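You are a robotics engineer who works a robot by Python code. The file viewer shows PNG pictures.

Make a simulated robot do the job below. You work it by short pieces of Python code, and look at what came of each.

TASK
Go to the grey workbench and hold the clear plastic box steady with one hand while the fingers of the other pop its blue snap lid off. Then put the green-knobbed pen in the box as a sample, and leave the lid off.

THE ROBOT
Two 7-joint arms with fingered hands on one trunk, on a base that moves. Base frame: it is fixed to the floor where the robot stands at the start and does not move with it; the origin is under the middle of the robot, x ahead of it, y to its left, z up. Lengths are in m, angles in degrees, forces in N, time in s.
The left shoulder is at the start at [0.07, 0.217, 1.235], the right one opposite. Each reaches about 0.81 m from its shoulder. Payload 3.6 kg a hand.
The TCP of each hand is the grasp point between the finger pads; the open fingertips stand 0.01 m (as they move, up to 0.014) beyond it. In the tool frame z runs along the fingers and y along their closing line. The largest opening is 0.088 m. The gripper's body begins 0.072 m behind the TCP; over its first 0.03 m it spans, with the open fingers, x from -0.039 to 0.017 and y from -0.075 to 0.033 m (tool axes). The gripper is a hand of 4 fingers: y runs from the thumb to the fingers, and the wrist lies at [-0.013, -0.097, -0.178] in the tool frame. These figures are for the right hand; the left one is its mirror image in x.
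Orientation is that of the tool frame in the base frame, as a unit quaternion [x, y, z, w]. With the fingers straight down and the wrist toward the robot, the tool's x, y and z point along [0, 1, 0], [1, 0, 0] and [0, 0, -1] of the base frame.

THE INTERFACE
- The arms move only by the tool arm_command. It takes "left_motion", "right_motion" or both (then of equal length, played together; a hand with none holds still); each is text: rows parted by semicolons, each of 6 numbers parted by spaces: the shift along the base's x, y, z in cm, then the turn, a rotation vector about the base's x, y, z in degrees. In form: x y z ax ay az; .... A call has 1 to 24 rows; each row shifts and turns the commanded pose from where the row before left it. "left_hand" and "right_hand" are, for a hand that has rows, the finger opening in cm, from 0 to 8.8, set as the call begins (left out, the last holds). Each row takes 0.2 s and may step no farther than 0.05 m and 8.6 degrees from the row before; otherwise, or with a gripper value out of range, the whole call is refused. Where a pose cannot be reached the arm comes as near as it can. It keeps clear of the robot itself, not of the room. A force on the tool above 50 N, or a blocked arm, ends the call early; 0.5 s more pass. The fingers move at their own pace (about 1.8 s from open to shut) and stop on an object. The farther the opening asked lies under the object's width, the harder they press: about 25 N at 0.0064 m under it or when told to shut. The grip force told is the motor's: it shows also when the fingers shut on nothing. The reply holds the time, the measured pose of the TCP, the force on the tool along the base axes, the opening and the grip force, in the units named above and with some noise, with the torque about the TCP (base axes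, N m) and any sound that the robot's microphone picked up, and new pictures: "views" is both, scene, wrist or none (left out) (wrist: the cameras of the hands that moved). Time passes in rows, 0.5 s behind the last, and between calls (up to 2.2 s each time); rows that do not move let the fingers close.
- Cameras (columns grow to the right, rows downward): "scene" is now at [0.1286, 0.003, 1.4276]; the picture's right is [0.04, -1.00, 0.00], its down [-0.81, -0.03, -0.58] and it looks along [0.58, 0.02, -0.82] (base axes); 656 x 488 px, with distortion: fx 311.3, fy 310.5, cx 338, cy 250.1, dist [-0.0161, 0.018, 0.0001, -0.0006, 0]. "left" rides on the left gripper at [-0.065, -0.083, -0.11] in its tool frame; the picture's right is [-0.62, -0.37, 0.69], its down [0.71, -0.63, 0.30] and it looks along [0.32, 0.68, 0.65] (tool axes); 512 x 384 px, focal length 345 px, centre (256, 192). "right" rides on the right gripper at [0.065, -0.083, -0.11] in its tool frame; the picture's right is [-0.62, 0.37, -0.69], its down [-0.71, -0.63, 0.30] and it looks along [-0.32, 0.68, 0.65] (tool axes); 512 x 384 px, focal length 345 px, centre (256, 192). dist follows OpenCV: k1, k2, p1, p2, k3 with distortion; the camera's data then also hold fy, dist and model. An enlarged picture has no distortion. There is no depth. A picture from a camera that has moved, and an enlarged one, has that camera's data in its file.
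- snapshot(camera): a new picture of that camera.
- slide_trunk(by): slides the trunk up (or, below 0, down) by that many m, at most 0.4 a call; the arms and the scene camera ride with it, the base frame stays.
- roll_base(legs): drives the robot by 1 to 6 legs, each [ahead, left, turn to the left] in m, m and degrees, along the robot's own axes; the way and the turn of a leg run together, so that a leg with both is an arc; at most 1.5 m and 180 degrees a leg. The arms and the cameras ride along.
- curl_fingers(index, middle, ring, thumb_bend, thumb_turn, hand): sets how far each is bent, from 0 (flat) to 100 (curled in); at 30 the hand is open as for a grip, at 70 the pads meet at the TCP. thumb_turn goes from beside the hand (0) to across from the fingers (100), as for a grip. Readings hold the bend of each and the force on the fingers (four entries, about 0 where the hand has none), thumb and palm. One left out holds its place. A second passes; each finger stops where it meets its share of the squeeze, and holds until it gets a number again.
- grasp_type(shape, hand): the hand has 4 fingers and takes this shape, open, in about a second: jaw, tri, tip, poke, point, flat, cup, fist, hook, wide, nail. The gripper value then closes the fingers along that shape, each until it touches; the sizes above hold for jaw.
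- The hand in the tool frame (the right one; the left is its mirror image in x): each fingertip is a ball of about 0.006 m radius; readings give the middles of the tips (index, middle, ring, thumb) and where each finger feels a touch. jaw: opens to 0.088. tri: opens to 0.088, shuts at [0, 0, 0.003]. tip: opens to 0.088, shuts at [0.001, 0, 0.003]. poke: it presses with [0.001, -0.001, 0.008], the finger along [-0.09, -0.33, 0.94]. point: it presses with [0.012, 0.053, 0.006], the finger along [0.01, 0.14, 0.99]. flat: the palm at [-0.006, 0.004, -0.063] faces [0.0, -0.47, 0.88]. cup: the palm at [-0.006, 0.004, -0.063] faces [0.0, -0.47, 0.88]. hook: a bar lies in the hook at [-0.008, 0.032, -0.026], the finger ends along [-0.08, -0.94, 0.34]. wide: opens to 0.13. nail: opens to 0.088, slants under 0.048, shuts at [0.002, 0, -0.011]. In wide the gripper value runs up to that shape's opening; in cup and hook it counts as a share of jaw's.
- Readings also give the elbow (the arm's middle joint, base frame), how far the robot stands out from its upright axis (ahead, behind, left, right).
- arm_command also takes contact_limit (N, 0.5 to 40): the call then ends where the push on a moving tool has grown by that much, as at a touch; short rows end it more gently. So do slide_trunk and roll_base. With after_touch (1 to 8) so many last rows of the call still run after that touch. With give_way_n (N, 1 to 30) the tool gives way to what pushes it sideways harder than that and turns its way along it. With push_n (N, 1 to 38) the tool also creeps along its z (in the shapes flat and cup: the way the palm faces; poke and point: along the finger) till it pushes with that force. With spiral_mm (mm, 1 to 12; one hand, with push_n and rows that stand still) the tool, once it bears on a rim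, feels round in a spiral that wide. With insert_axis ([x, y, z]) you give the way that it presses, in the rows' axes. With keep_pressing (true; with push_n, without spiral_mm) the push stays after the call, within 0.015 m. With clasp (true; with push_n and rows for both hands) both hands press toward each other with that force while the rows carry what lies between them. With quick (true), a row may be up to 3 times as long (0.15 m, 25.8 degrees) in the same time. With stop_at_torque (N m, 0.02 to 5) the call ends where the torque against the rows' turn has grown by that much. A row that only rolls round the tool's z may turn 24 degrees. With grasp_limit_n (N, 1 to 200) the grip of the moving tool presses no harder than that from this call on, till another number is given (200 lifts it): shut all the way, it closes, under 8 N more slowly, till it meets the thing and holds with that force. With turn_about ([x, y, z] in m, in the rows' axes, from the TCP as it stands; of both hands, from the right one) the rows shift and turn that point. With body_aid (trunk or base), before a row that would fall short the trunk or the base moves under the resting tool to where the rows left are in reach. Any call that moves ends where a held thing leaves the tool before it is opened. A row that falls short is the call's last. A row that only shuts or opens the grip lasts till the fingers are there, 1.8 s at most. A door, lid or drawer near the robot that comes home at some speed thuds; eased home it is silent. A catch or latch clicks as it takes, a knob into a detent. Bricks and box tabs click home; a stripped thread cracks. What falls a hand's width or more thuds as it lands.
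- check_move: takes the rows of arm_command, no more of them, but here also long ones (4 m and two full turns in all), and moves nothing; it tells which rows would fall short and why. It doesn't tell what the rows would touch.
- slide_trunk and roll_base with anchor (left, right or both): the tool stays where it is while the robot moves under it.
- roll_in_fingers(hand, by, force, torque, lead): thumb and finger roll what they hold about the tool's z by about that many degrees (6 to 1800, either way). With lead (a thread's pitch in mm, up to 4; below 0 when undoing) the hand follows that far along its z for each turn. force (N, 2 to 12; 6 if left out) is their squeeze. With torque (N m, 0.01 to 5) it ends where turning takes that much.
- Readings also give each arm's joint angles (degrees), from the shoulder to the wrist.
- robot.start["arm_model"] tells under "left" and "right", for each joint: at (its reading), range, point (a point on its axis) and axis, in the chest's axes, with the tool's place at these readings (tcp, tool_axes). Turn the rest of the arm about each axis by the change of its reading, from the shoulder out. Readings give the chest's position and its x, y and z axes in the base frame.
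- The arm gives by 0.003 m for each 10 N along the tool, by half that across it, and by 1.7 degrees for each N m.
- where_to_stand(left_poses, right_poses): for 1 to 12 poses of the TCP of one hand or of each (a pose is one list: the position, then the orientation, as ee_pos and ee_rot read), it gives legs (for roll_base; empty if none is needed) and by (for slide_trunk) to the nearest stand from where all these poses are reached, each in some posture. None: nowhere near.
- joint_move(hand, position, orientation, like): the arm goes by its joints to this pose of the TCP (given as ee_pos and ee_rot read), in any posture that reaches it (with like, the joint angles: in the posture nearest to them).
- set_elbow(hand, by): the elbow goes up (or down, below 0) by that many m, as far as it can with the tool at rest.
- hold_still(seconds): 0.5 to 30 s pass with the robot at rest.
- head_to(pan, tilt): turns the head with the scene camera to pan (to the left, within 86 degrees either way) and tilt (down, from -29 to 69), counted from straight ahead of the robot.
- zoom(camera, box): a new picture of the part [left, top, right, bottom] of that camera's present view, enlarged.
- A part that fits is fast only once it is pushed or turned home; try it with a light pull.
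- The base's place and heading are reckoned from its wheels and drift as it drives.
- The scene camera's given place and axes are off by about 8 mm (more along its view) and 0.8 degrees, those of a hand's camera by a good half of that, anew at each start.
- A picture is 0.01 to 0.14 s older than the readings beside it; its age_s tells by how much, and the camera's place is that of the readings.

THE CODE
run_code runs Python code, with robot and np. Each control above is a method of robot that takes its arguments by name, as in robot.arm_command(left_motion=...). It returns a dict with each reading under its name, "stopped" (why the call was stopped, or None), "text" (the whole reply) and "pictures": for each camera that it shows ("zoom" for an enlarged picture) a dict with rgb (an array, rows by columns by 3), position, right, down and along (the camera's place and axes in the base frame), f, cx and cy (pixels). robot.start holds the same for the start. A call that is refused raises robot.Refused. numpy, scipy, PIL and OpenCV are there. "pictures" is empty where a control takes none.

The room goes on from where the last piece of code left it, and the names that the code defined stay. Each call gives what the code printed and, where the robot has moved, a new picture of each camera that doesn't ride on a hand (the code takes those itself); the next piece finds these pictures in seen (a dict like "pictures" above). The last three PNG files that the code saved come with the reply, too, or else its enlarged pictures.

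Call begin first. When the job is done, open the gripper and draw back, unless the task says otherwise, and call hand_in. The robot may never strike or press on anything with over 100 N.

Request:
begin()

```text
The code runs in /workdir/runs/start0.
clock: 0.0
left_ee_pos: [0.4264, 0.1108, 1.2173]
left_ee_rot: [0.707, 0.708, 0.0, 0.0]
left_wrist_force: [0.2, 0.8, -0.1]
left_ft_torque: [0.02, 0.01, 0.0]
left_opening: 0.0876
left_grip_force: 0.2
left_shape: jaw
left_bend: [30.0, 30.0, 30.0, 30.0, 97.0]
left_finger forces: [0.1, 0.1, 0.0, 0.0, 0.0, 0.1]
left_fingertips: [[-0.0049, 0.0492, 0.0024], [0.0085, 0.0495, 0.0028], [0.0231, 0.0501, -0.0011], [-0.0006, -0.0495, 0.001]]
left_joint angles: [89.9, 48.3, -58.1, 127.8, 72.3, -106.1, 70.2]
left_elbow: [0.275, 0.4085, 1.2502]
right_ee_pos: [0.5095, -0.2535, 1.2279]
right_ee_rot: [0.707, 0.707, -0.001, 0.0]
right_wrist_force: [0.1, -0.5, 0.1]
right_ft_torque: [-0.03, 0.0, -0.01]
right_opening: 0.0877
right_grip_force: 0.1
right_shape: jaw
right_bend: [30.0, 30.0, 30.0, 30.0, 97.0]
right_finger forces: [0.1, 0.1, 0.0, 0.0, 0.1, 0.1]
right_fingertips: [[0.0055, 0.0488, 0.0028], [-0.0091, 0.0505, 0.0027], [-0.0227, 0.0499, 0.0005], [-0.0005, -0.0498, 0.0006]]
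right_joint angles: [68.3, 55.9, -32.9, 112.1, -115.8, 103.2, -142.5]
right_elbow: [0.2374, -0.4392, 1.195]
trunk travel left (down, up): [-0.725, 0.215]
robot x, y, heading: [0.0009, 0.0035, 0.2]
stands out: [0.573, 0.323, 0.481, 0.517]
chest position: [0.0001, 0.0007, 1.2335]
chest axes: [[1.0, 0.0, -0.0001], [0.0, 1.0, 0.0], [0.0001, 0.0, 1.0]]
head pan, tilt: [2.2, 54.6]
at 0 s; pictures: scene
```

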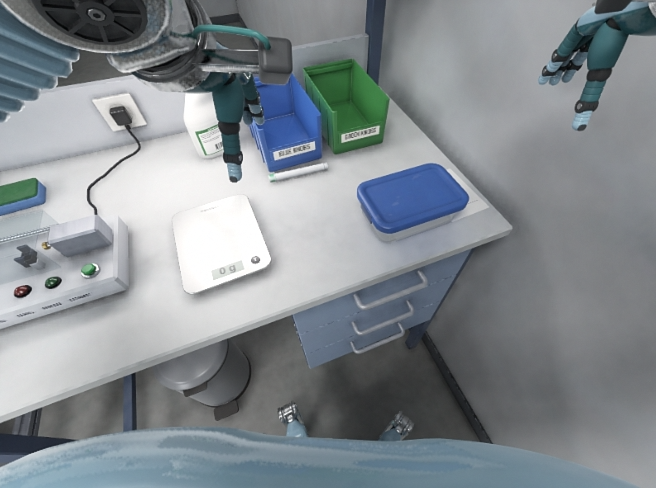

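```python
import numpy as np, cv2, json
from PIL import Image
print(robot.start.keys())
print(json.dumps(robot.start["arm_model"], default=str))
p=robot.start['pictures']['scene']
print({k:v for k,v in p.items() if k!='rgb'})
Image.fromarray(p['rgb']).resize((1312,976),Image.LANCZOS).save('s0.png')
z=robot.zoom(camera='scene',box=[340,140,520,275])
Image.fromarray(z['pictures']['zoom']['rgb']).save('z1.png')
print({k:v for k,v in z['pictures']['zoom'].items() if k!='rgb'})
z=robot.zoom(camera='scene',box=[230,70,410,205])
Image.fromarray(z['pictures']['zoom']['rgb']).save('z2.png')
```

```text
dict_keys(['stopped', 'text', 'clock', 'left_ee_pos', 'left_ee_rot', 'left_wrist_force', 'left_ft_torque', 'left_opening', 'left_grip_force', 'left_shape', 'left_bend', 'left_finger forces', 'left_fingertips', 'left_joint angles', 'left_elbow', 'right_ee_pos', 'right_ee_rot', 'right_wrist_force', 'right_ft_torque', 'right_opening', 'right_grip_force', 'right_shape', 'right_bend', 'right_finger forces', 'right_fingertips', 'right_joint angles', 'right_elbow', 'trunk travel left (down, up)', 'robot x, y, heading', 'stands out', 'chest position', 'chest axes', 'head pan, tilt', 'pictures', 'arm_model'])
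{"left": {"at": [89.89, 48.26, -58.08, 127.81, 72.26, -106.11, 70.24], "range": [[-66.0, 170.0], [-23.0, 147.0], [-147.0, 147.0], [2.0, 144.0], [-164.0, 164.0], [-115.0, 115.0], [-172.0, 172.0]], "point": [[0.0699, 0.1491, 0.0], [0.0699, 0.2172, 0.0], [0.1253, 0.2792, -0.0001], [0.2729, 0.4075, 0.0151], [0.3092, 0.3213, 0.0676], [0.3296, 0.1229, 0.1592], [0.3627, 0.1229, 0.1153]], "axis": [[0.0, -1.0, 0.0], [0.0018, 0.0, 1.0], [-0.6657, -0.7462, 0.0012], [0.393, -0.352, -0.8495], [-0.093, 0.9039, -0.4176], [-0.7516, -0.3388, -0.566], [-0.6016, 0.0001, 0.7988]], "slides": [false, false, false, false, false, false, false], "tcp": [0.4265, 0.1102, -0.0186], "tool_axes": [[-0.0006, 1.0, -0.0006], [1.0, 0.0006, -0.0003], [-0.0003, -0.0006, -1.0]]}, "right": {"at": [68.26, 55.89, -32.86, 112.06, -115.84, 103.19, -142.49], "range": [[-66.0, 170.0], [-23.0, 147.0], [-147.0, 147.0], [2.0, 144.0], [-164.0, 164.0], [-115.0, 115.0], [-172.0, 172.0]], "point": [[0.0699, -0.1492, 0.0], [0.0699, -0.2172, 0.0], [0.1132, -0.2861, -0.0173], [0.2355, -0.4379, -0.0397], [0.3071, -0.3957, 0.0283], [0.4124, -0.2655, 0.1703], [0.4454, -0.2655, 0.1264]], "axis": [[0.0, -1.0, 0.0], [-0.3704, 0.0, -0.9289], [0.5208, -0.828, -0.2077], [-0.4452, -0.471, 0.7616], [0.4795, 0.5929, 0.647], [-0.4866, 0.7932, -0.3662], [0.6016, 0.0002, -0.7988]], "slides": [false, false, false, false, false, false, false], "tcp": [0.5092, -0.2529, -0.0076], "tool_axes": [[-0.0002, 1.0, 0.0001], [1.0, 0.0002, -0.0003], [-0.0003, 0.0001, -1.0]]}}
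{'position': array([0.1286, 0.003 , 1.4276]), 'right': array([ 0.0388, -0.9992,  0.    ]), 'down': array([-0.8146, -0.0316, -0.5791]), 'along': array([ 0.5787,  0.0225, -0.8152]), 'f': 311.3, 'cx': 338.0, 'cy': 250.1, 'fy': 310.5, 'dist': array([-0.0161,  0.018 ,  0.0001, -0.0006,  0.    ]), 'model': 'radial', 'age_s': 0.045}
{'position': array([0.1286, 0.003 , 1.4276]), 'right': array([ 0.0388, -0.9992,  0.    ]), 'down': array([-0.8146, -0.0316, -0.5791]), 'along': array([ 0.5787,  0.0225, -0.8152]), 'f': 1119.1, 'cx': -4.4, 'cy': 398.6, 'age_s': 0.045}
at 0 s; pictures: s0.png, z1.png, z2.png
```

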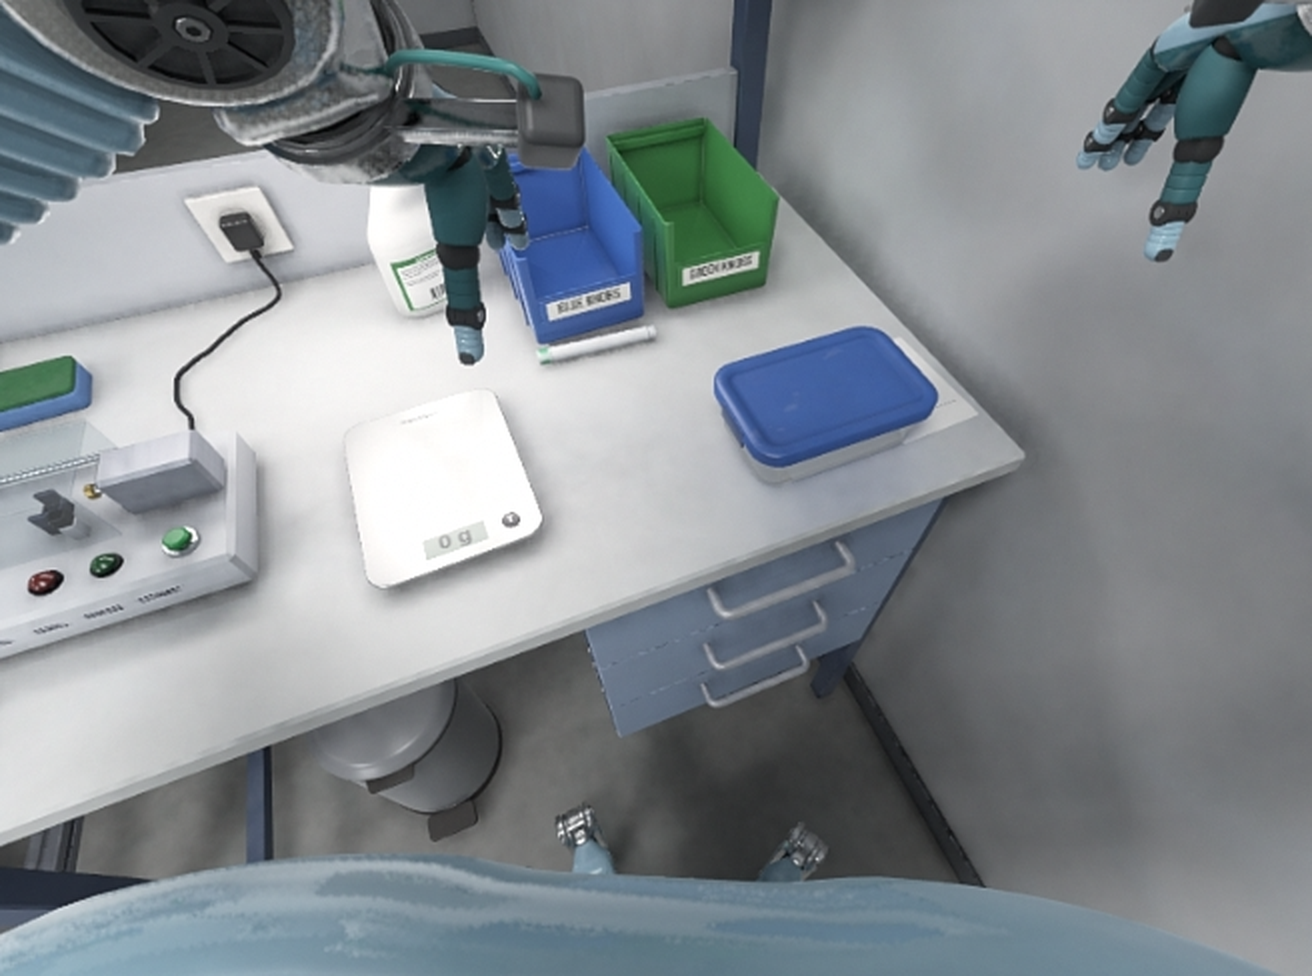

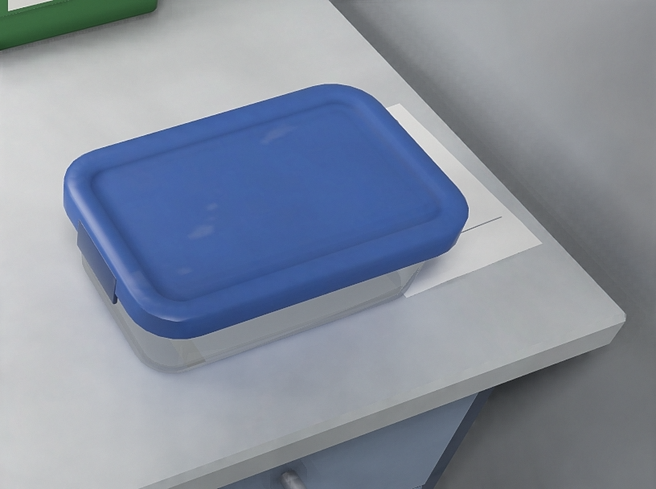

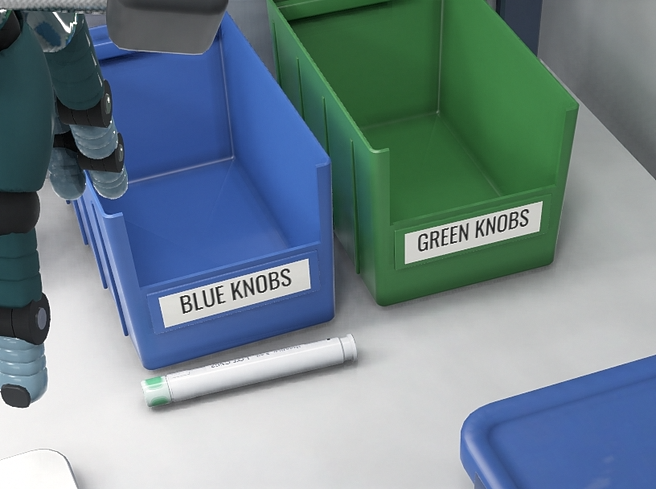

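```python
def save(p,name,s=1):
    im=Image.fromarray(p['rgb'])
    if s!=1: im=im.resize((int(im.width*s),int(im.height*s)),Image.LANCZOS)
    im.save(name)
P0=robot.start['pictures']['scene']
r=robot.head_to(pan=45,tilt=40); A=r['pictures']['scene']
r=robot.head_to(pan=-50,tilt=45); B=r['pictures']['scene']
r=robot.head_to(pan=0,tilt=20); C=r['pictures']['scene']
r=robot.head_to(pan=-75,tilt=60); D=r['pictures']['scene']
Image.fromarray(np.vstack([np.hstack([A['rgb'],B['rgb']]),np.hstack([C['rgb'],D['rgb']])])).save('a.png')
L=robot.snapshot(camera='left')['pictures']['left']; R=robot.snapshot(camera='right')['pictures']['right']
Image.fromarray(np.hstack([L['rgb'],R['rgb']])).save('b.png')
r=robot.head_to(pan=0,tilt=52)
print(r['text'])
```

```text
clock: 8.9
left_ee_pos: [0.4263, 0.1108, 1.2174]
left_ee_rot: [0.707, 0.708, 0.0, 0.0]
left_wrist_force: [-1.4, 0.5, -0.3]
left_ft_torque: [0.0, 0.01, 0.0]
left_opening: 0.0876
left_grip_force: 0.0
left_shape: jaw
left_bend: [30.0, 30.0, 30.0, 30.0, 97.0]
left_finger forces: [0.0, 0.0, 0.0, 0.0, 0.0, 0.0]
left_fingertips: [[-0.0049, 0.0492, 0.0024], [0.0085, 0.0495, 0.0028], [0.0231, 0.0501, -0.0011], [-0.0006, -0.0495, 0.001]]
left_joint angles: [89.9, 48.3, -58.1, 127.8, 72.3, -106.1, 70.2]
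left_elbow: [0.275, 0.4085, 1.2502]
right_ee_pos: [0.5094, -0.2535, 1.2279]
right_ee_rot: [0.707, 0.707, -0.001, 0.0]
right_wrist_force: [-0.3, 0.3, -0.9]
right_ft_torque: [-0.02, -0.01, -0.01]
right_opening: 0.0877
right_grip_force: 0.2
right_shape: jaw
right_bend: [30.0, 30.0, 30.0, 30.0, 97.0]
right_finger forces: [0.0, 0.0, 0.1, 0.0, 0.0, 0.1]
right_fingertips: [[0.0055, 0.0488, 0.0028], [-0.0091, 0.0505, 0.0027], [-0.0227, 0.0499, 0.0005], [-0.0005, -0.0498, 0.0006]]
right_joint angles: [68.3, 55.9, -32.9, 112.1, -115.8, 103.2, -142.5]
right_elbow: [0.2374, -0.4392, 1.195]
trunk travel left (down, up): [-0.725, 0.215]
robot x, y, heading: [0.0009, 0.0035, 0.2]
stands out: [0.573, 0.323, 0.481, 0.517]
chest position: [-0.0, 0.0007, 1.2335]
chest axes: [[1.0, 0.0, 0.0], [0.0, 1.0, 0.0], [0.0, 0.0, 1.0]]
head pan, tilt: [-0.2, 52.1]
at 9 s; pictures: scene, a.png, b.png
```

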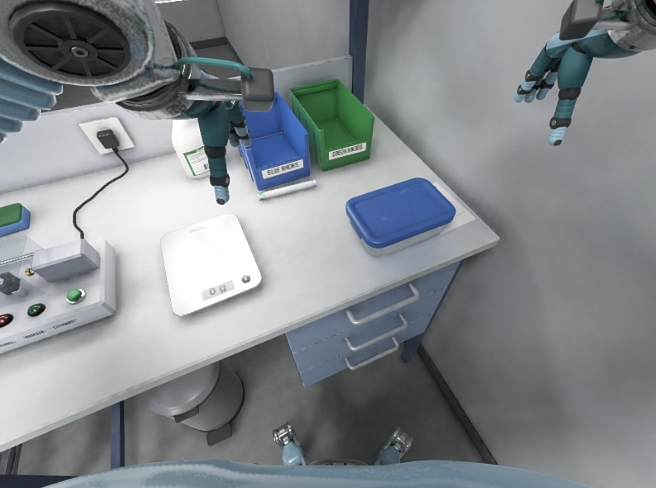

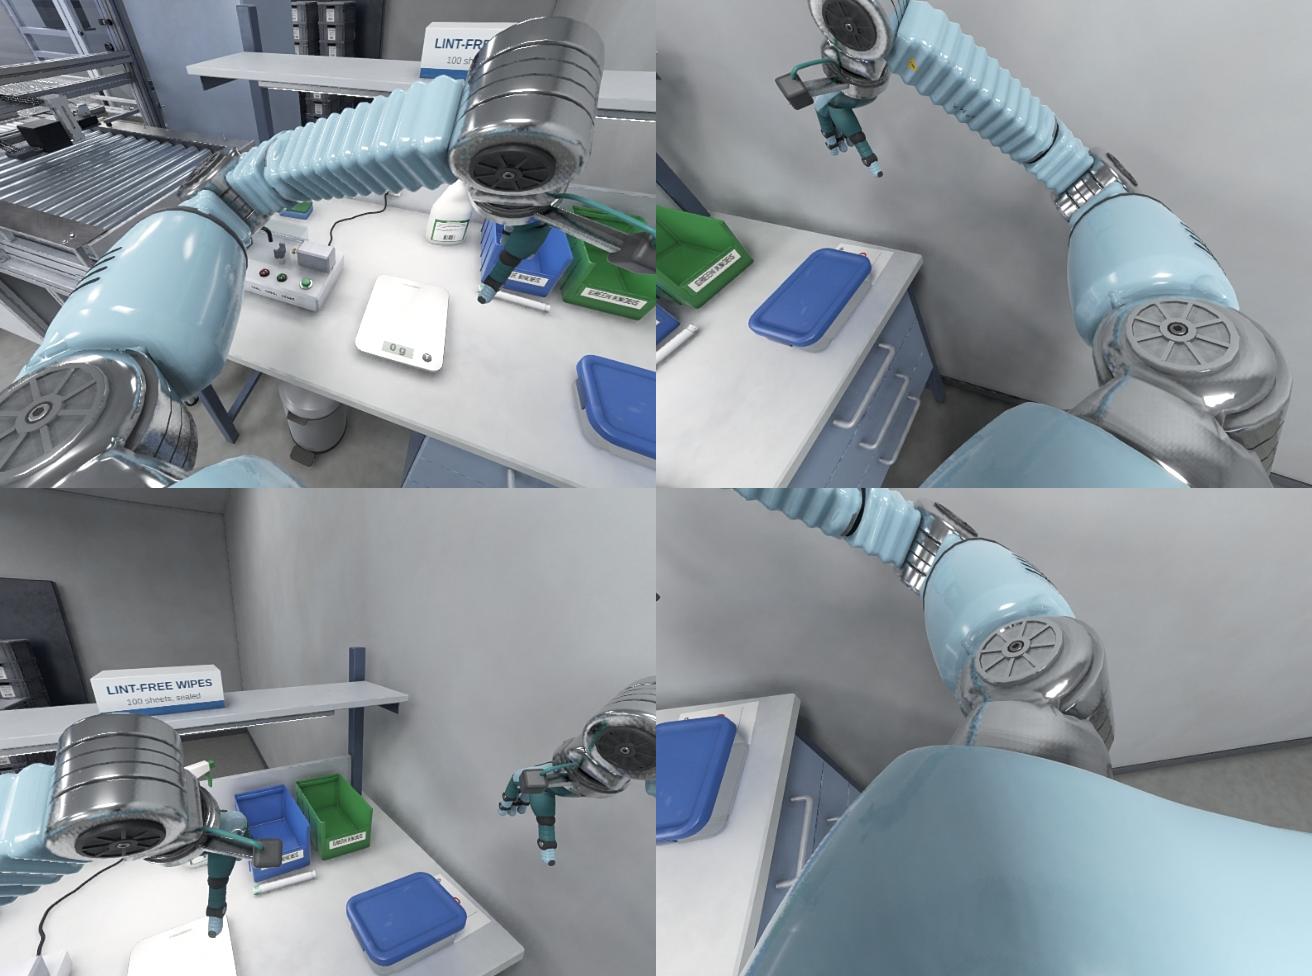

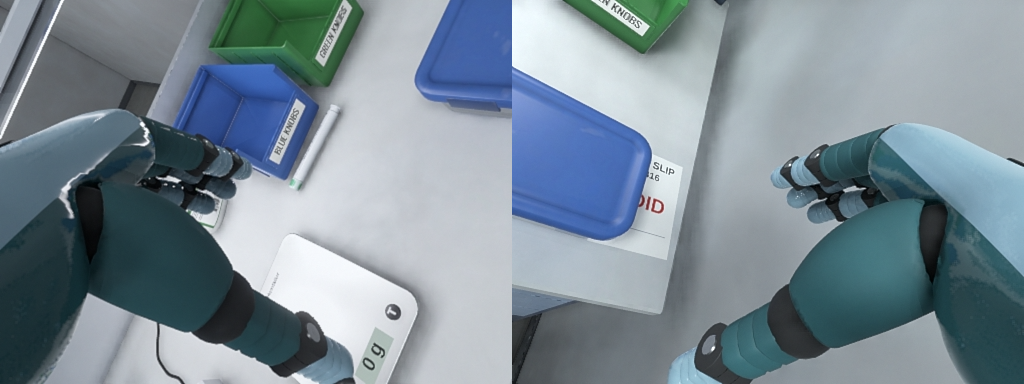

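```python
def ray(p,u,v):
    fx=p['f']; fy=p.get('fy',fx)
    if 'dist' in p:
        K=np.array([[fx,0,p['cx']],[0,fy,p['cy']],[0,0,1.]])
        x,y=cv2.undistortPoints(np.array([[[u,v]]],float),K,np.array(p['dist'],float))[0,0]
    else: x,y=(u-p['cx'])/fx,(v-p['cy'])/fy
    d=x*np.array(p['right'])+y*np.array(p['down'])+np.array(p['along'])
    return np.array(p['position']),d/np.linalg.norm(d)
def onz(p,u,v,z):
    o,d=ray(p,u,v); return o+d*(z-o[2])/d[2]
def tri(*obs):
    A=np.zeros((3,3));b=np.zeros(3);rs=[ray(*o) for o in obs]
    for o,d in rs:
        M=np.eye(3)-np.outer(d,d);A+=M;b+=M@o
    x=np.linalg.solve(A,b)
    return x,[float(np.linalg.norm(np.cross(x-o,d))) for o,d in rs]
def proj(p,X):
    X=np.atleast_2d(X)-np.array(p['position'])
    c=np.stack([X@p['right'],X@p['down'],X@p['along']],1)
    x=c[:,0]/c[:,2];y=c[:,1]/c[:,2]
    if 'dist' in p:
        k1,k2,p1,p2,k3=p['dist'];r2=x*x+y*y;s=1+k1*r2+k2*r2**2+k3*r2**3
        x,y=x*s+2*p1*x*y+p2*(r2+2*x*x),y*s+p1*(r2+2*y*y)+2*p2*x*y
    return np.stack([p['f']*x+p['cx'],p.get('fy',p['f'])*y+p['cy']],1)
np.set_printoptions(precision=4,suppress=True)
def zoom(cam,box,name=None):
    z=robot.zoom(camera=cam,box=box)['pictures']['zoom']
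    if name: save(z,name)
    return z
ZL=zoom('left',[384,20,512,140],'zl.png')
ZR=zoom('right',[0,60,240,330],'zr.png')
ZS=zoom('scene',[335,160,510,290],'zs.png')
for z in (ZL,ZR,ZS): print(z['rgb'].shape,{k:v for k,v in z.items() if k!='rgb'})
S1=seen['scene']
```

```text
(384, 512, 3) {'position': array([0.3427, 0.0445, 1.3257]), 'right': array([-0.3683, -0.6199, -0.6929]), 'down': array([-0.6298,  0.7146, -0.3046]), 'along': array([ 0.684 ,  0.3241, -0.6535]), 'f': 1105.3, 'cx': -307.2, 'cy': 550.4, 'age_s': 0.047}
(384, 512, 3) {'position': array([ 0.4288, -0.1872,  1.3367]), 'right': array([ 0.3694, -0.6207,  0.6915]), 'down': array([-0.63  , -0.7143, -0.3045]), 'along': array([ 0.6831, -0.3232, -0.655 ]), 'f': 491.2, 'cx': 364.1, 'cy': 187.7, 'age_s': 0.043}
(489, 656, 3) {'position': array([ 0.1315, -0.0003,  1.4312]), 'right': array([-0.0027, -1.    ,  0.    ]), 'down': array([-0.7887,  0.0021, -0.6148]), 'along': array([ 0.6148, -0.0016, -0.7887]), 'f': 1161.7, 'cx': 11.1, 'cy': 338.8, 'age_s': 0.035}
at 9 s; pictures: zl.png, zr.png, zs.png
```

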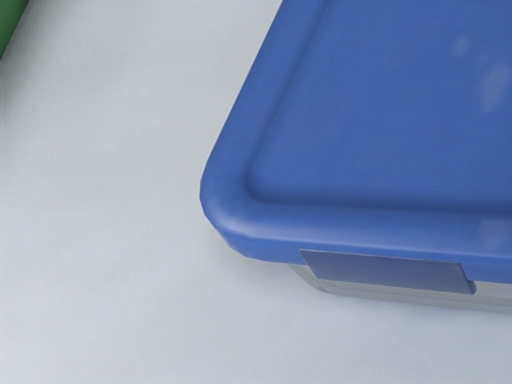

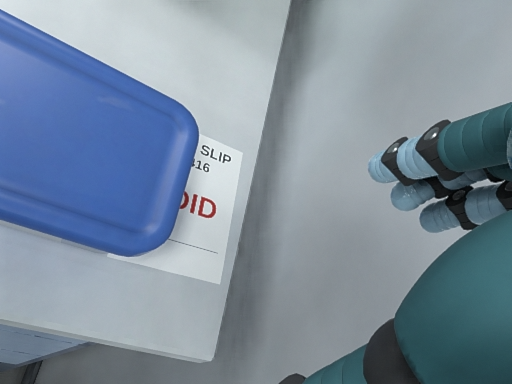

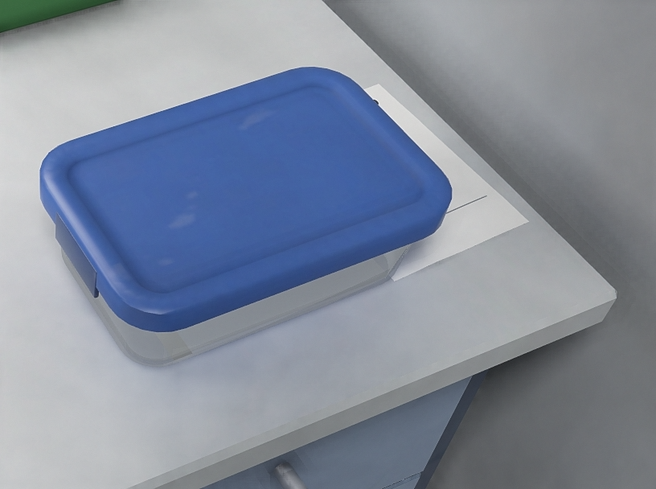

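```python
print('paper',tri((ZR,220,283),(ZS,528,222)))
print('line',tri((ZR,217.5,253),(ZS,486,196)))
print('paper far',tri((ZR,242,150),(ZS,379,85)))
print('corner',tri((ZR,212,360),(ZS,617,293)))
print('tab a',tri((ZL,301,250),(ZS,57,215)))
print('tab a2',tri((ZL,318,279),(ZS,55,238)))
print('tab b',tri((ZL,459,263),(ZS,96,270)))
print('tab b2',tri((ZL,471,294),(ZS,95,297)))
print('pen green',tri((L,294,184),(S1,260,196)))
print('pen other',tri((L,335,107),(S1,315,183)))
```

```text
paper (array([ 0.6432, -0.325 ,  0.8971]), [0.004446409911794066, 0.004446409911794033])
line (array([ 0.6629, -0.3029,  0.9006]), [0.0038964741829373263, 0.003896474182937362])
paper far (array([ 0.7636, -0.2514,  0.9099]), [0.005475181068312815, 0.005475181068312846])
corner (array([ 0.584 , -0.3629,  0.8962]), [0.003812837082829273, 0.0038128370828292603])
tab a (array([ 0.585 , -0.0308,  0.9666]), [0.005038014349428365, 0.005038014349428417])
tab a2 (array([ 0.5851, -0.0301,  0.9472]), [0.004702288231340378, 0.004702288231340403])
tab b (array([ 0.5383, -0.0494,  0.9724]), [0.004174177716660787, 0.004174177716660825])
tab b2 (array([ 0.5433, -0.0508,  0.9442]), [0.004217346618982124, 0.004217346618982163])
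pen green (array([0.7856, 0.2108, 0.8392]), [0.00491533444988201, 0.004915334449881998])
pen other (array([0.7682, 0.053 , 0.9047]), [0.006104714015284837, 0.0061047140152849086])
at 9 s; pictures: none, as the robot has not moved
```

```python
zt=0.90
for n,uv in dict(front1=(0,445),front2=(286,329),corner=(499,238),right_far=(375,113),pen_g=(260,196),pen_o=(316,183),scale=(175,316),scale2=(263,282),scale3=(237,214)).items(): print(n,onz(S1,*uv,zt))
for uv in [(420,343),(486,456)]: print('wall base',onz(S1,*uv,0.0))
print('wall D',onz(D,460,285,0),onz(D,655,262,0))
print('wall B',onz(B,290,390,0),onz(B,350,410,0))
def topview(p,z,x0,x1,y0,y1,res=0.001,grid=0.05):
    xs=np.arange(x1,x0,-res);ys=np.arange(y1,y0,-res)
    X,Y=np.meshgrid(xs,ys,indexing='ij')
    uv=proj(p,np.stack([X.ravel(),Y.ravel(),np.full(X.size,z)],1)).astype(np.float32)
    im=cv2.remap(np.ascontiguousarray(p['rgb']),uv[:,0].reshape(X.shape),uv[:,1].reshape(X.shape),cv2.INTER_LINEAR)
    if grid:
        for x in np.arange(np.ceil(x0/grid)*grid,x1,grid):
            r=int(round((x1-x)/res));cv2.line(im,(0,r),(im.shape[1],r),(255,255,0),1);cv2.putText(im,'%.2f'%x,(2,r-2),0,0.4,(255,0,0),1)
        for y in np.arange(np.ceil(y0/grid)*grid,y1,grid):
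            c=int(round((y1-y)/res));cv2.line(im,(c,0),(c,im.shape[0]),(255,255,0),1);cv2.putText(im,'%.2f'%y,(c+2,12),0,0.4,(255,0,0),1)
    return im
Image.fromarray(topview(S1,0.9,0.25,1.1,-0.5,0.6,0.001,0.1)).save('t.png')
Image.fromarray(topview(ZS,0.97,0.48,0.75,-0.3,0.02,0.0004,0.05)).save('t2.png')
```

```text
front1 [0.1914 0.4843 0.9   ]
front2 [0.3645 0.0931 0.9   ]
corner [ 0.5791 -0.3622  0.9   ]
right_far [ 1.1227 -0.1256  0.9   ]
pen_g [0.7185 0.1936 0.9   ]
pen_o [0.7679 0.0553 0.9   ]
scale [0.3905 0.3022 0.9   ]
scale2 [0.4647 0.1491 0.9   ]
scale3 [0.6556 0.2389 0.9   ]
wall base [ 0.6868 -0.3902  0.    ]
wall base [ 0.2377 -0.571   0.    ]
wall D [-0.3566 -0.8223  0.    ] [-1.3154 -1.2123  0.    ]
wall B [ 0.6235 -0.3456  0.    ] [ 0.3628 -0.4536  0.    ]
at 9 s; pictures: t.png, t2.png
```

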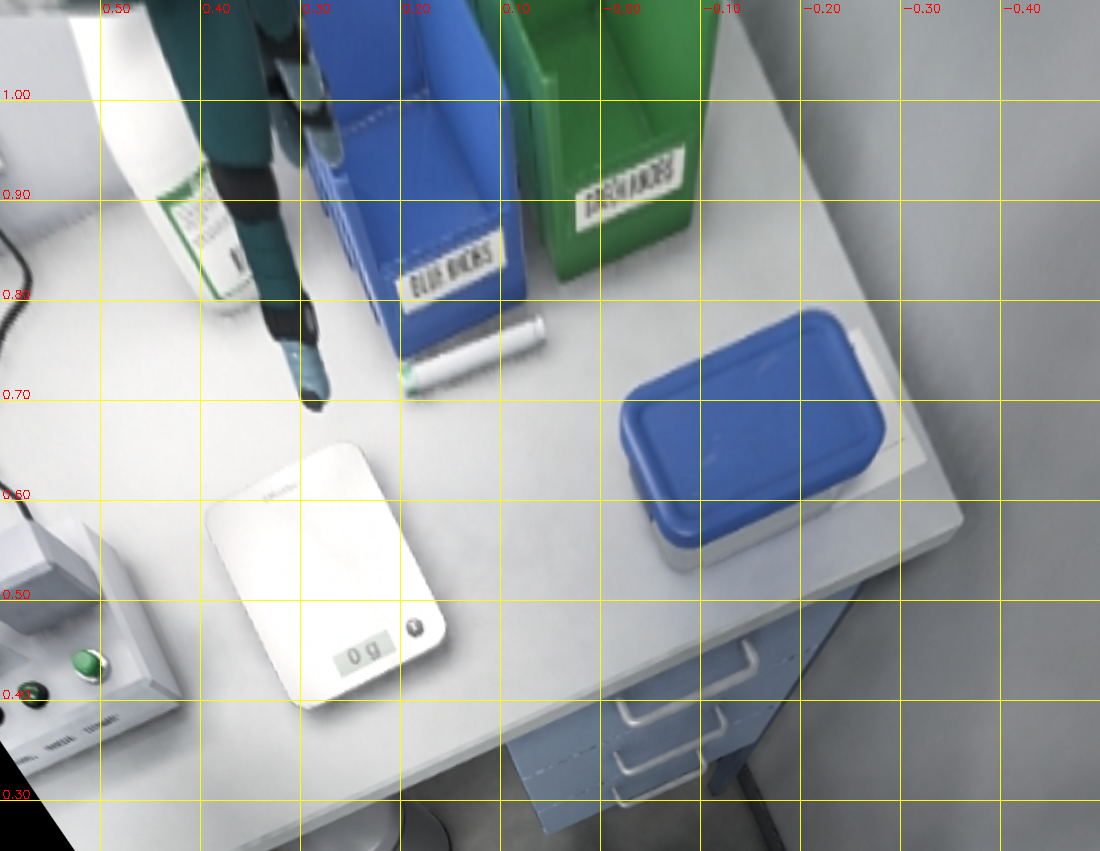

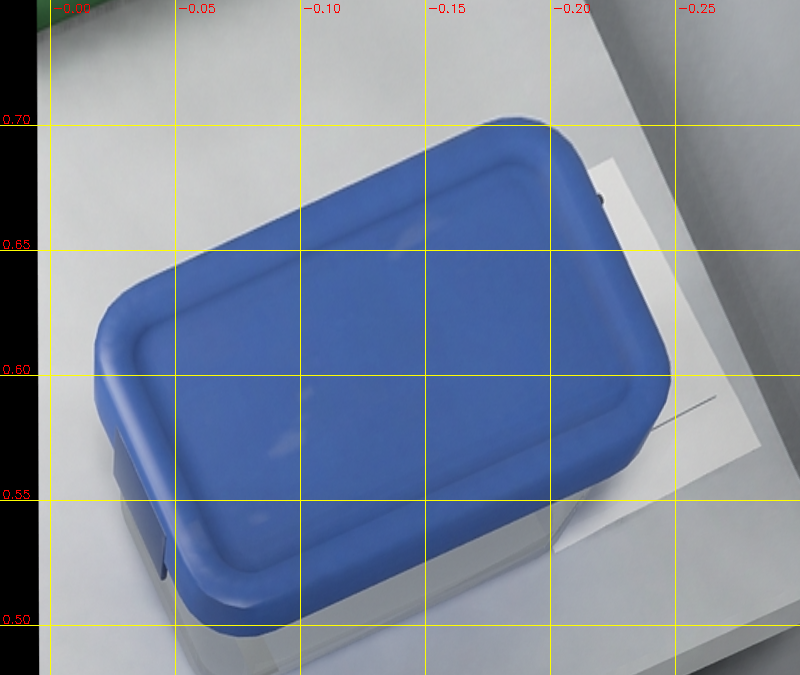

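```python
from scipy.spatial.transform import Rotation as Rot
def tips(r,h): return np.array(r[h+'_fingertips'])
KIN={}
for b in (0,10,20,30,40,50,60):
    r=robot.curl_fingers(index=b,middle=b,ring=b,thumb_bend=b,thumb_turn=100,hand='left')
    r=robot.hold_still(seconds=0.5)
    KIN[b]=tips(r,'left'); print(b,r['left_bend'],r['left_opening'],tips(r,'left').tolist())
r=robot.grasp_type(shape='wide',hand='left'); print('wide',r['left_bend'],r['left_opening'],tips(r,'left').tolist())
r=robot.arm_command(left_motion='0 0 0 0 0 0;'*5+'0 0 0 0 0 0',left_hand=13); print('wide13',r['left_bend'],r['left_opening'],tips(r,'left').tolist())
W=zoom('scene',[100,30,340,210],'w.png')
```

```text
0 [1.0, 0.0, 0.0, 6.0, 98.0] 0.1302 [[-0.0104, 0.0789, -0.0176], [0.0083, 0.0882, -0.0165], [0.028, 0.0825, -0.0202], [-0.0016, -0.0657, -0.0062]]
10 [9.0, 10.0, 9.0, 14.0, 98.0] 0.1193 [[-0.0083, 0.0709, -0.0098], [0.0085, 0.0779, -0.0055], [0.0257, 0.0728, -0.0108], [-0.0012, -0.0626, -0.0044]]
20 [21.0, 20.0, 20.0, 17.0, 98.0] 0.1014 [[-0.0064, 0.0603, -0.0013], [0.0092, 0.0639, 0.0016], [0.0247, 0.0615, -0.0051], [-0.0008, -0.0567, -0.001]]
30 [31.0, 30.0, 30.0, 34.0, 97.0] 0.0836 [[-0.005, 0.0477, 0.0024], [0.0093, 0.0503, 0.0028], [0.0231, 0.0501, -0.0002], [-0.0001, -0.0501, 0.0015]]
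40 [40.0, 40.0, 40.0, 40.0, 99.0] 0.0643 [[-0.0052, 0.0394, 0.0029], [0.0099, 0.0396, 0.0034], [0.0227, 0.0407, -0.0006], [0.0003, -0.0402, 0.0021]]
50 [50.0, 50.0, 50.0, 49.0, 100.0] 0.0425 [[-0.0055, 0.0279, 0.003], [0.0088, 0.0284, 0.0033], [0.0228, 0.0291, -0.0003], [0.0003, -0.0289, 0.0017]]
60 [60.0, 60.0, 60.0, 59.0, 100.0] 0.0203 [[-0.0052, 0.0166, 0.0037], [0.0089, 0.0176, 0.0036], [0.023, 0.018, 0.0], [0.0003, -0.0183, 0.0033]]
wide [16.0, 19.0, 15.0, 0.0, 100.0] 0.127 [[-0.0052, 0.0676, -0.0105], [0.0098, 0.0662, -0.0077], [0.0229, 0.0678, -0.0119], [0.0001, -0.0704, -0.011]]
wide13 [14.0, 15.0, 11.0, 0.0, 100.0] 0.1298 [[-0.0047, 0.0698, -0.0126], [0.0084, 0.0706, -0.0105], [0.0226, 0.0725, -0.0141], [-0.0002, -0.0717, -0.0125]]
at 22 s; pictures: scene, w.png
```

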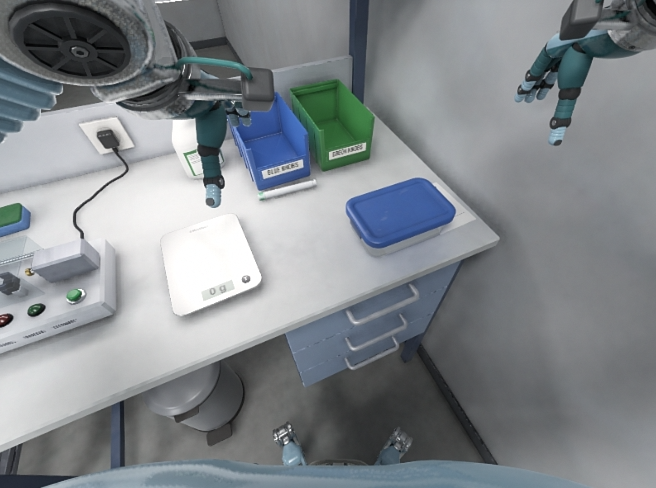

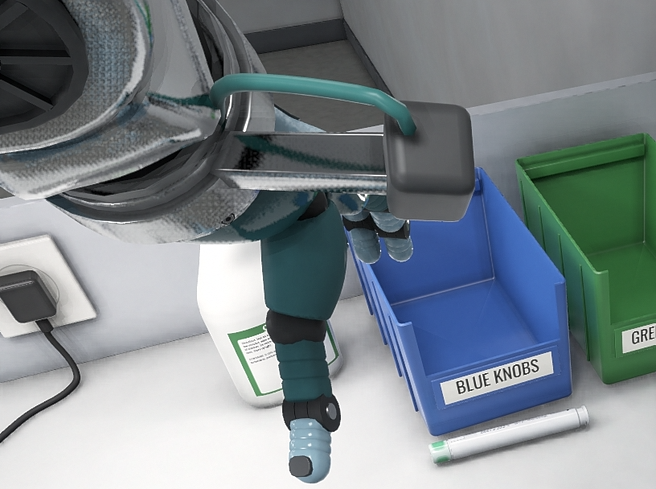

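```python
TH=np.radians(24.6)
U=np.array([np.cos(TH),np.sin(TH),0]);V=np.array([-np.sin(TH),np.cos(TH),0]);Z=np.array([0,0,1.])
RB=np.stack([U,V,Z],1)   # bench -> base
def b2w(p): return RB@np.array(p,float)
def w2b(p): return np.array(p,float)@RB
LAST=r
def upd(r):
    global LAST; LAST=r; return r
def pose(h,r=None):
    r=r or LAST
    return np.array(r[h+'_ee_pos'],float),Rot.from_quat(r[h+'_ee_rot'])
def mkrows(p0,R0,p1,R1,step=0.03,ang=6,n=None):
    rv=(R1*R0.inv()).as_rotvec(degrees=True);d=np.array(p1)-p0
    if n is None: n=int(max(1,np.ceil(np.linalg.norm(d)/step),np.ceil(np.linalg.norm(rv)/ang)))
    return [np.r_[d/n*100,rv/n] for _ in range(n)]
def txt(rows): return '; '.join(' '.join('%.4f'%x for x in r) for r in rows)
def show(r=None,hs=('left','right')):
    r=r or LAST
    if r.get('stopped'): print('STOPPED:',r['stopped'])
    for h in hs:
        p,R=pose(h,r)
        print(h,'tcp_b',w2b(p),'F_b',w2b(r[h+'_wrist_force']).round(1),'T_b',w2b(r[h+'_ft_torque']).round(2),'open',r[h+'_opening'],'grip',r[h+'_grip_force'],'ff',r[h+'_finger forces'],'bend',r[h+'_bend'])
        print('    elbow_b',w2b(r[h+'_elbow']),'q',r[h+'_joint angles'])
    std=set(robot.start.keys())
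    for k in r:
        if k not in std: print('   ',k,r[k])
def move(h,p1,R1=None,step=0.03,ang=6,**kw):
    p0,R0=pose(h); R1=R0 if R1 is None else R1
    rows=mkrows(p0,R0,p1,R1,step,ang)
    for i in range(0,len(rows),24):
        r=upd(robot.arm_command(**{h+'_motion':txt(rows[i:i+24])},**kw))
        if r['stopped']: break
    return r
def check(h,p1,R1=None):
    p0,R0=pose(h); R1=R0 if R1 is None else R1
    return robot.check_move(**{h+'_motion':txt(mkrows(p0,R0,p1,R1,n=8))})['text']
AM=robot.start['arm_model']
def fk(h,q,chest=None):
    m=AM[h];T=np.eye(4);pts=[]
    for i in range(7):
        a=np.array(m['axis'][i]);a=a/np.linalg.norm(a);p=np.array(m['point'][i])
        pts.append(T[:3,:3]@p+T[:3,3])
        Ri=Rot.from_rotvec(a*np.radians(q[i]-m['at'][i])).as_matrix()
        Ti=np.eye(4);Ti[:3,:3]=Ri;Ti[:3,3]=p-Ri@p;T=T@Ti
    tcp=T[:3,:3]@np.array(m['tcp'])+T[:3,3];R=T[:3,:3]@np.array(m['tool_axes']).T
    c,A=chest if chest is not None else (np.array(LAST['chest position']),np.array(LAST['chest axes']).T)
    return A@tcp+c,A@R,np.array(pts)@A.T+c
from scipy.optimize import least_squares
def ik(h,p,R,q0,chest=None,w=0.0005):
    lo=np.array([x[0] for x in AM[h]['range']])+3;hi=np.array([x[1] for x in AM[h]['range']])-3
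    q0=np.clip(q0,lo+.1,hi-.1)
    def f(q):
        t,Rm,_=fk(h,q,chest)
        return np.r_[(t-p)*10,(Rot.from_matrix(Rm)*R.inv()).as_rotvec(),w*np.radians(q-q0)]
    s=least_squares(f,q0,bounds=(lo,hi))
    return s.x,np.linalg.norm(s.fun[:6])
def Rb(z,y):
    "tool orientation from z and y given in bench axes"
    z=np.array(z,float);z/=np.linalg.norm(z);y=np.array(y,float);y=y-z*(y@z);y/=np.linalg.norm(y)
    return Rot.from_matrix(RB@np.stack([np.cross(y,z),y,z],1))
R_DOWN=Rot.from_quat([0.70711,0.70711,0,0])
CAM={'left':(np.array([-0.065,-0.083,-0.11]),np.array([0.32,0.68,0.65])),'right':(np.array([0.065,-0.083,-0.11]),np.array([-0.32,0.68,0.65]))}
upd(robot.grasp_type(shape='jaw',hand='left')); show()
print('casters',w2b(onz(S1,284,430,0.05)),w2b(onz(S1,402,432,0.05)))
print('lid corners',[w2b(onz(ZS,*uv,0.97)) for uv in [(42,175),(318,68),(450,190),(150,315)]])
# right hand low view
for pitch in (20,35):
  for yaw in (20,35):
    R=Rot.from_euler('z',yaw,degrees=True)*Rot.from_euler('y',-pitch,degrees=True)*R_DOWN
    c=b2w([0.2,-0.36,1.02]);p=c-R.apply(CAM['right'][0])
    q,e=ik('right',p,R,LAST['right_joint angles'])
    print(pitch,yaw,'tcp',w2b(p),'look',w2b(R.apply(CAM['right'][1])),q.round(),round(e,4),'elb',w2b(fk('right',q)[2][3]),'wr',w2b(fk('right',q)[2][5]))
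```

```text
left tcp_b [ 0.4337 -0.0767  1.2174] F_b [-0.7 -1.5  0.7] T_b [-0.   -0.01  0.02] open 0.0869 grip 0.1 ff [0.1, 0.0, 0.0, 0.0, 0.0, 0.1] bend [29.0, 29.0, 27.0, 29.0, 98.0]
    elbow_b [0.4201 0.2569 1.2502] q [89.9, 48.3, -58.1, 127.8, 72.3, -106.1, 70.2]
right tcp_b [ 0.3576 -0.4425  1.2279] F_b [ 0.8  0.7 -0.2] T_b [-0.03  0.01 -0.04] open 0.0877 grip 0.1 ff [0.0, 0.1, 0.0, 0.0, 0.1, 0.1] bend [30.0, 30.0, 30.0, 30.0, 97.0]
    elbow_b [ 0.033  -0.4982  1.195 ] q [68.3, 55.9, -32.9, 112.1, -115.8, 103.2, -142.5]
casters [0.3784 0.0563 0.05  ] [ 0.1803 -0.3562  0.05  ]
lid corners [array([ 0.5453, -0.2706,  0.97  ]), array([ 0.5587, -0.4654,  0.97  ]), array([ 0.439 , -0.4726,  0.97  ]), array([ 0.4302, -0.2765,  0.97  ])]
20 20 tcp [ 0.31   -0.4341  0.945 ] look [ 0.8329 -0.388  -0.3782] [ 114.   94. -144.  128. -161.   20. -121.] 0.0131 elb [-0.1344 -0.4821  1.2115] wr [ 0.1588 -0.4362  1.0808]
20 35 tcp [ 0.3255 -0.4031  0.945 ] look [ 0.9049 -0.1593 -0.3782] [  35.   88.  -64.  124. -127.   11. -160.] 0.0 elb [-0.1136 -0.4899  1.2119] wr [ 0.1784 -0.4428  1.079 ]
35 20 tcp [ 0.3254 -0.4353  0.9775] look [ 0.9012 -0.3935 -0.1424] [ 118.   99. -144.  127. -161.   10. -124.] 0.1472 elb [-0.1524 -0.4725  1.2006] wr [ 0.1518 -0.4526  1.0902]
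35 35 tcp [ 0.3407 -0.4003  0.9775] look [ 0.9723 -0.1469 -0.1424] [ -30.   80.    2.  124. -133.    0. -161.] 0.0 elb [-0.1392 -0.4747  1.1773] wr [ 0.1646 -0.4454  1.0677]
at 23 s; pictures: scene
```

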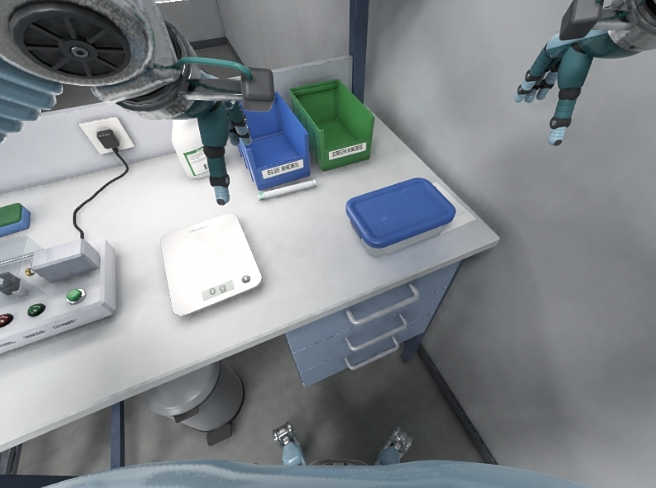

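```python
R=Rot.from_euler('z',-55,degrees=True)*Rot.from_euler('y',-15,degrees=True)*R_DOWN
c=b2w([0.41,-0.03,1.10]);p=c-R.apply(CAM['left'][0])
print(w2b(p),w2b(R.apply(CAM['left'][1])))
print(check('left',p,R))
r=move('left',p,R,views='wrist');show()
L1=r['pictures']['left'];save(L1,'l1.png',2)
```

```text
[ 0.4935 -0.1251  1.0152] [ 0.4637 -0.7537 -0.4519]
every row is in reach
left fingertips at the last pose, as now bent (base frame): [[0.525, 0.047, 1.025], [0.537, 0.055, 1.024], [0.549, 0.062, 1.03], [0.472, 0.131, 1.0]]
left tcp_b [ 0.4942 -0.1274  1.0148] F_b [ 0.5 -0.   0.8] T_b [-0.01  0.02  0.03] open 0.0805 grip 0.1 ff [0.0, 0.1, 0.0, 0.1, 0.0, 0.0] bend [30.0, 30.0, 30.0, 35.0, 97.0]
    elbow_b [0.3783 0.3181 1.1613] q [59.2, 61.3, -68.4, 115.8, 78.8, -39.0, -5.3]
right tcp_b [ 0.3577 -0.4425  1.228 ] F_b [ 0.4  1.3 -0.8] T_b [ 0.01 -0.   -0.03] open 0.0877 grip 0.0 ff [0.0, 0.0, 0.0, 0.1, 0.0, 0.0] bend [30.0, 30.0, 30.0, 30.0, 97.0]
    elbow_b [ 0.033  -0.4982  1.195 ] q [68.4, 55.8, -32.9, 112.0, -115.8, 103.3, -142.5]
    left joints allow a turn about the tool's z of [170.0, -160.0]
at 25 s; pictures: scene, l1.png
```

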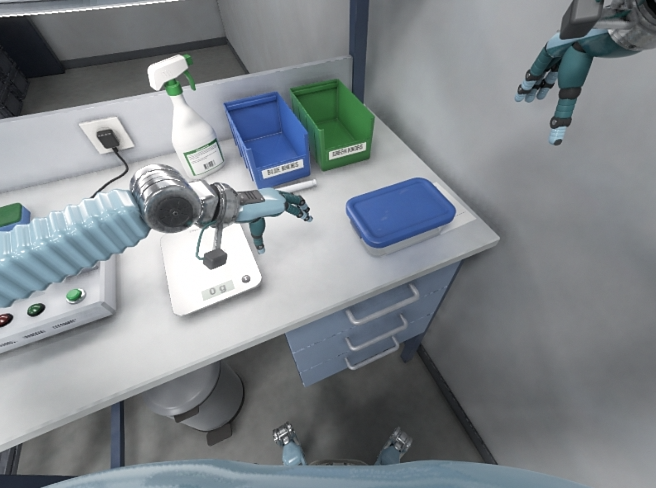

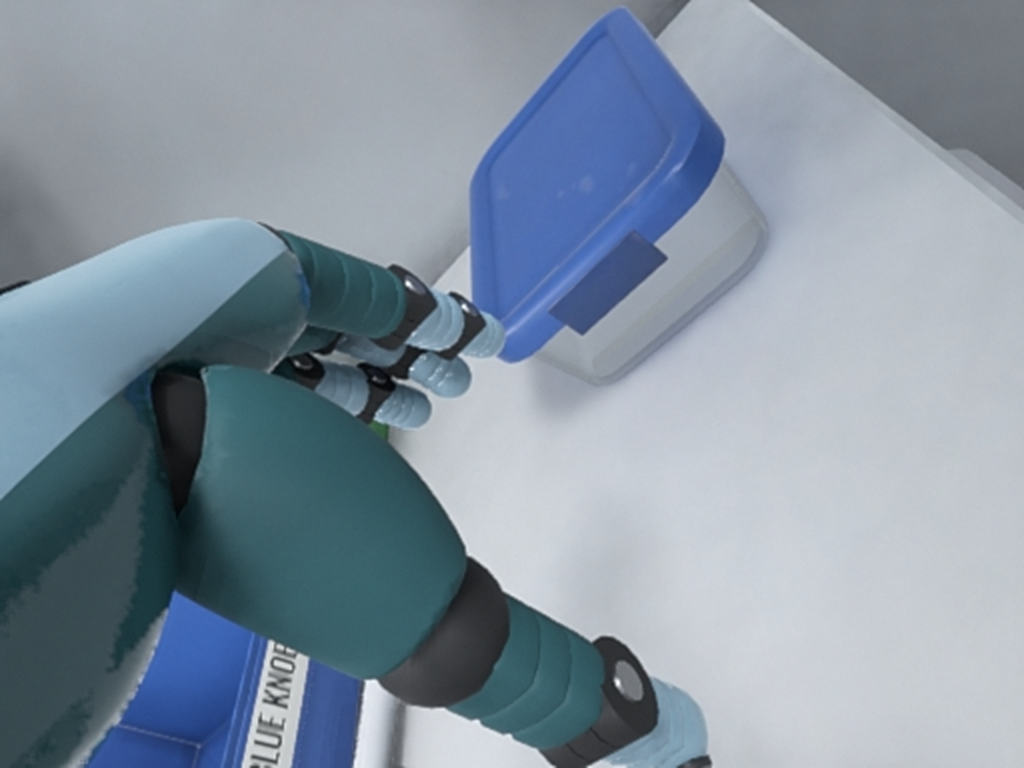

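```python
def upright(p,name=None,s=1.0):
    # rotate the picture so that world-up is up
    upv=np.array([np.dot(Z,p['right']),np.dot(Z,p['down'])]);a=np.degrees(np.arctan2(upv[0],-upv[1]))
    im=Image.fromarray(p['rgb']);im=im.resize((int(im.width*s),int(im.height*s)),Image.LANCZOS).rotate(a,Image.BICUBIC,expand=True)
    if name: im.save(name)
    return im
L1z=zoom('left',[220,0,400,200]);save(L1z,'l1z.png',2)
# low view from the front-left
R=Rot.from_euler('z',-25,degrees=True)*Rot.from_euler('y',-25,degrees=True)*R_DOWN
c=b2w([0.25,-0.2,1.01]);p=c-R.apply(CAM['left'][0])
print(w2b(p),w2b(R.apply(CAM['left'][1])))
q,e=ik('left',p,R,LAST['left_joint angles']);print(q,e,w2b(fk('left',q)[2]))
print(check('left',p,R))
```

```text
[ 0.3784 -0.2506  0.9454] [ 0.8212 -0.4711 -0.3017]
[ 30.564   26.1602 -68.7069 119.1258 -10.7326 -64.3902  57.1863] 1.0223509318178249e-06 [[ 0.1258  0.1071  1.233 ]
 [ 0.1542  0.1691  1.233 ]
 [ 0.2039  0.1865  1.1687]
 [ 0.3238  0.1989  1.0139]
 [ 0.3221  0.0917  1.0154]
 [ 0.2824 -0.1182  1.0655]
 [ 0.3139 -0.1552  1.0398]]
every row is in reach
left fingertips at the last pose, as now bent (base frame): [[0.487, -0.093, 0.964], [0.493, -0.08, 0.963], [0.499, -0.068, 0.966], [0.407, -0.05, 0.923]]
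at 29 s; pictures: scene, l1z.png
```

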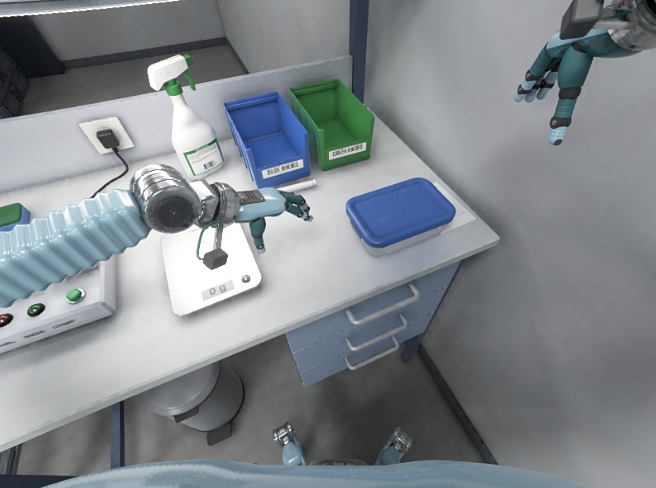

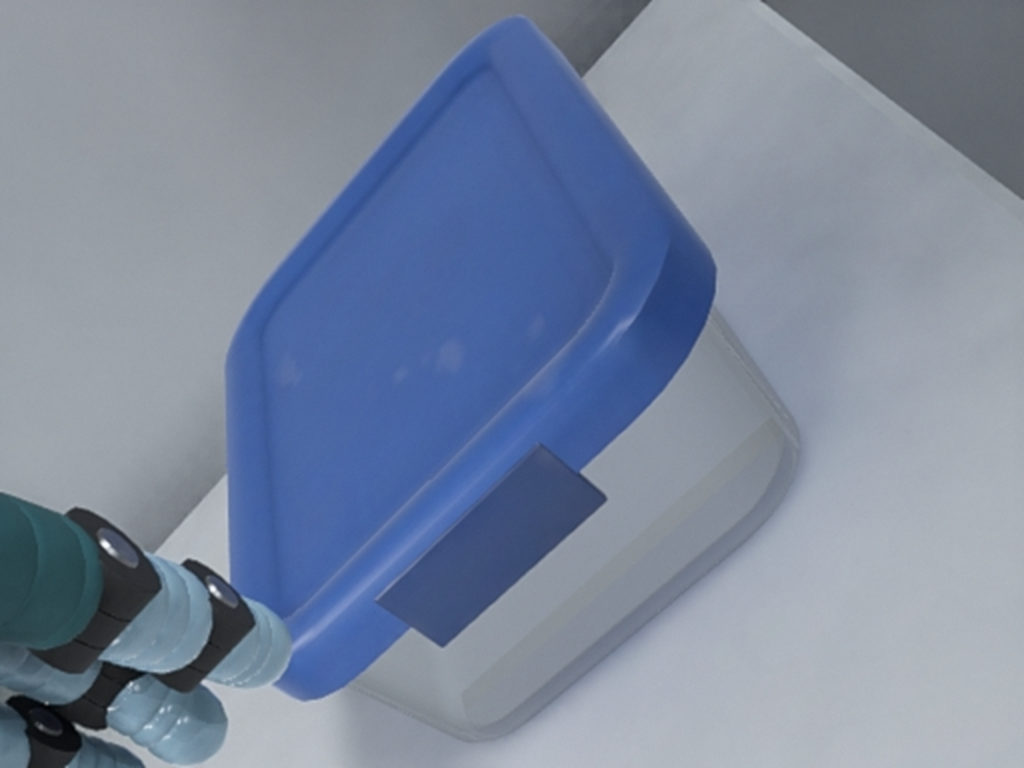

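```python
R=Rot.from_euler('z',-18,degrees=True)*Rot.from_euler('y',-30,degrees=True)*R_DOWN
c=b2w([0.19,-0.23,1.0]);p=c-R.apply(CAM['left'][0])
print(w2b(p),w2b(R.apply(CAM['left'][1])))
move('left',b2w([0.33,-0.18,1.02]),R);show(hs=['left'])
print(check('left',p,R))
r=move('left',p,R,views='wrist');show(hs=['left'])
L2=r['pictures']['left'];upright(L2,'l2.png',1.6)
```

```text
[ 0.3274 -0.268   0.9462] [ 0.8893 -0.383  -0.2229]
left tcp_b [ 0.3286 -0.1768  1.0186] F_b [-0.9  0.6 -0.8] T_b [0.02 0.01 0.02] open 0.0805 grip 0.0 ff [0.0, 0.0, 0.0, 0.1, 0.0, 0.0] bend [30.0, 30.0, 30.0, 35.0, 97.0]
    elbow_b [0.3403 0.2331 1.0367] q [34.3, 34.9, -76.9, 142.6, -19.3, -85.4, 66.3]
    left joints allow a turn about the tool's z of [10.0, -70.0]
every row is in reach
left fingertips at the last pose, as now bent (base frame): [[0.451, -0.127, 0.971], [0.456, -0.114, 0.97], [0.46, -0.1, 0.973], [0.37, -0.095, 0.921]]
left tcp_b [ 0.3276 -0.2696  0.9464] F_b [0.7 0.2 0.2] T_b [-0.02  0.01 -0.03] open 0.0805 grip 0.0 ff [0.0, 0.0, 0.1, 0.0, 0.0, 0.0] bend [30.0, 30.0, 30.0, 35.0, 97.0]
    elbow_b [0.3168 0.1552 1.0124] q [33.6, 18.1, -81.6, 116.9, -26.0, -77.4, 71.2]
    left joints allow a turn about the tool's z of [100.0, -50.0]
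at 34 s; pictures: scene, l2.png
```

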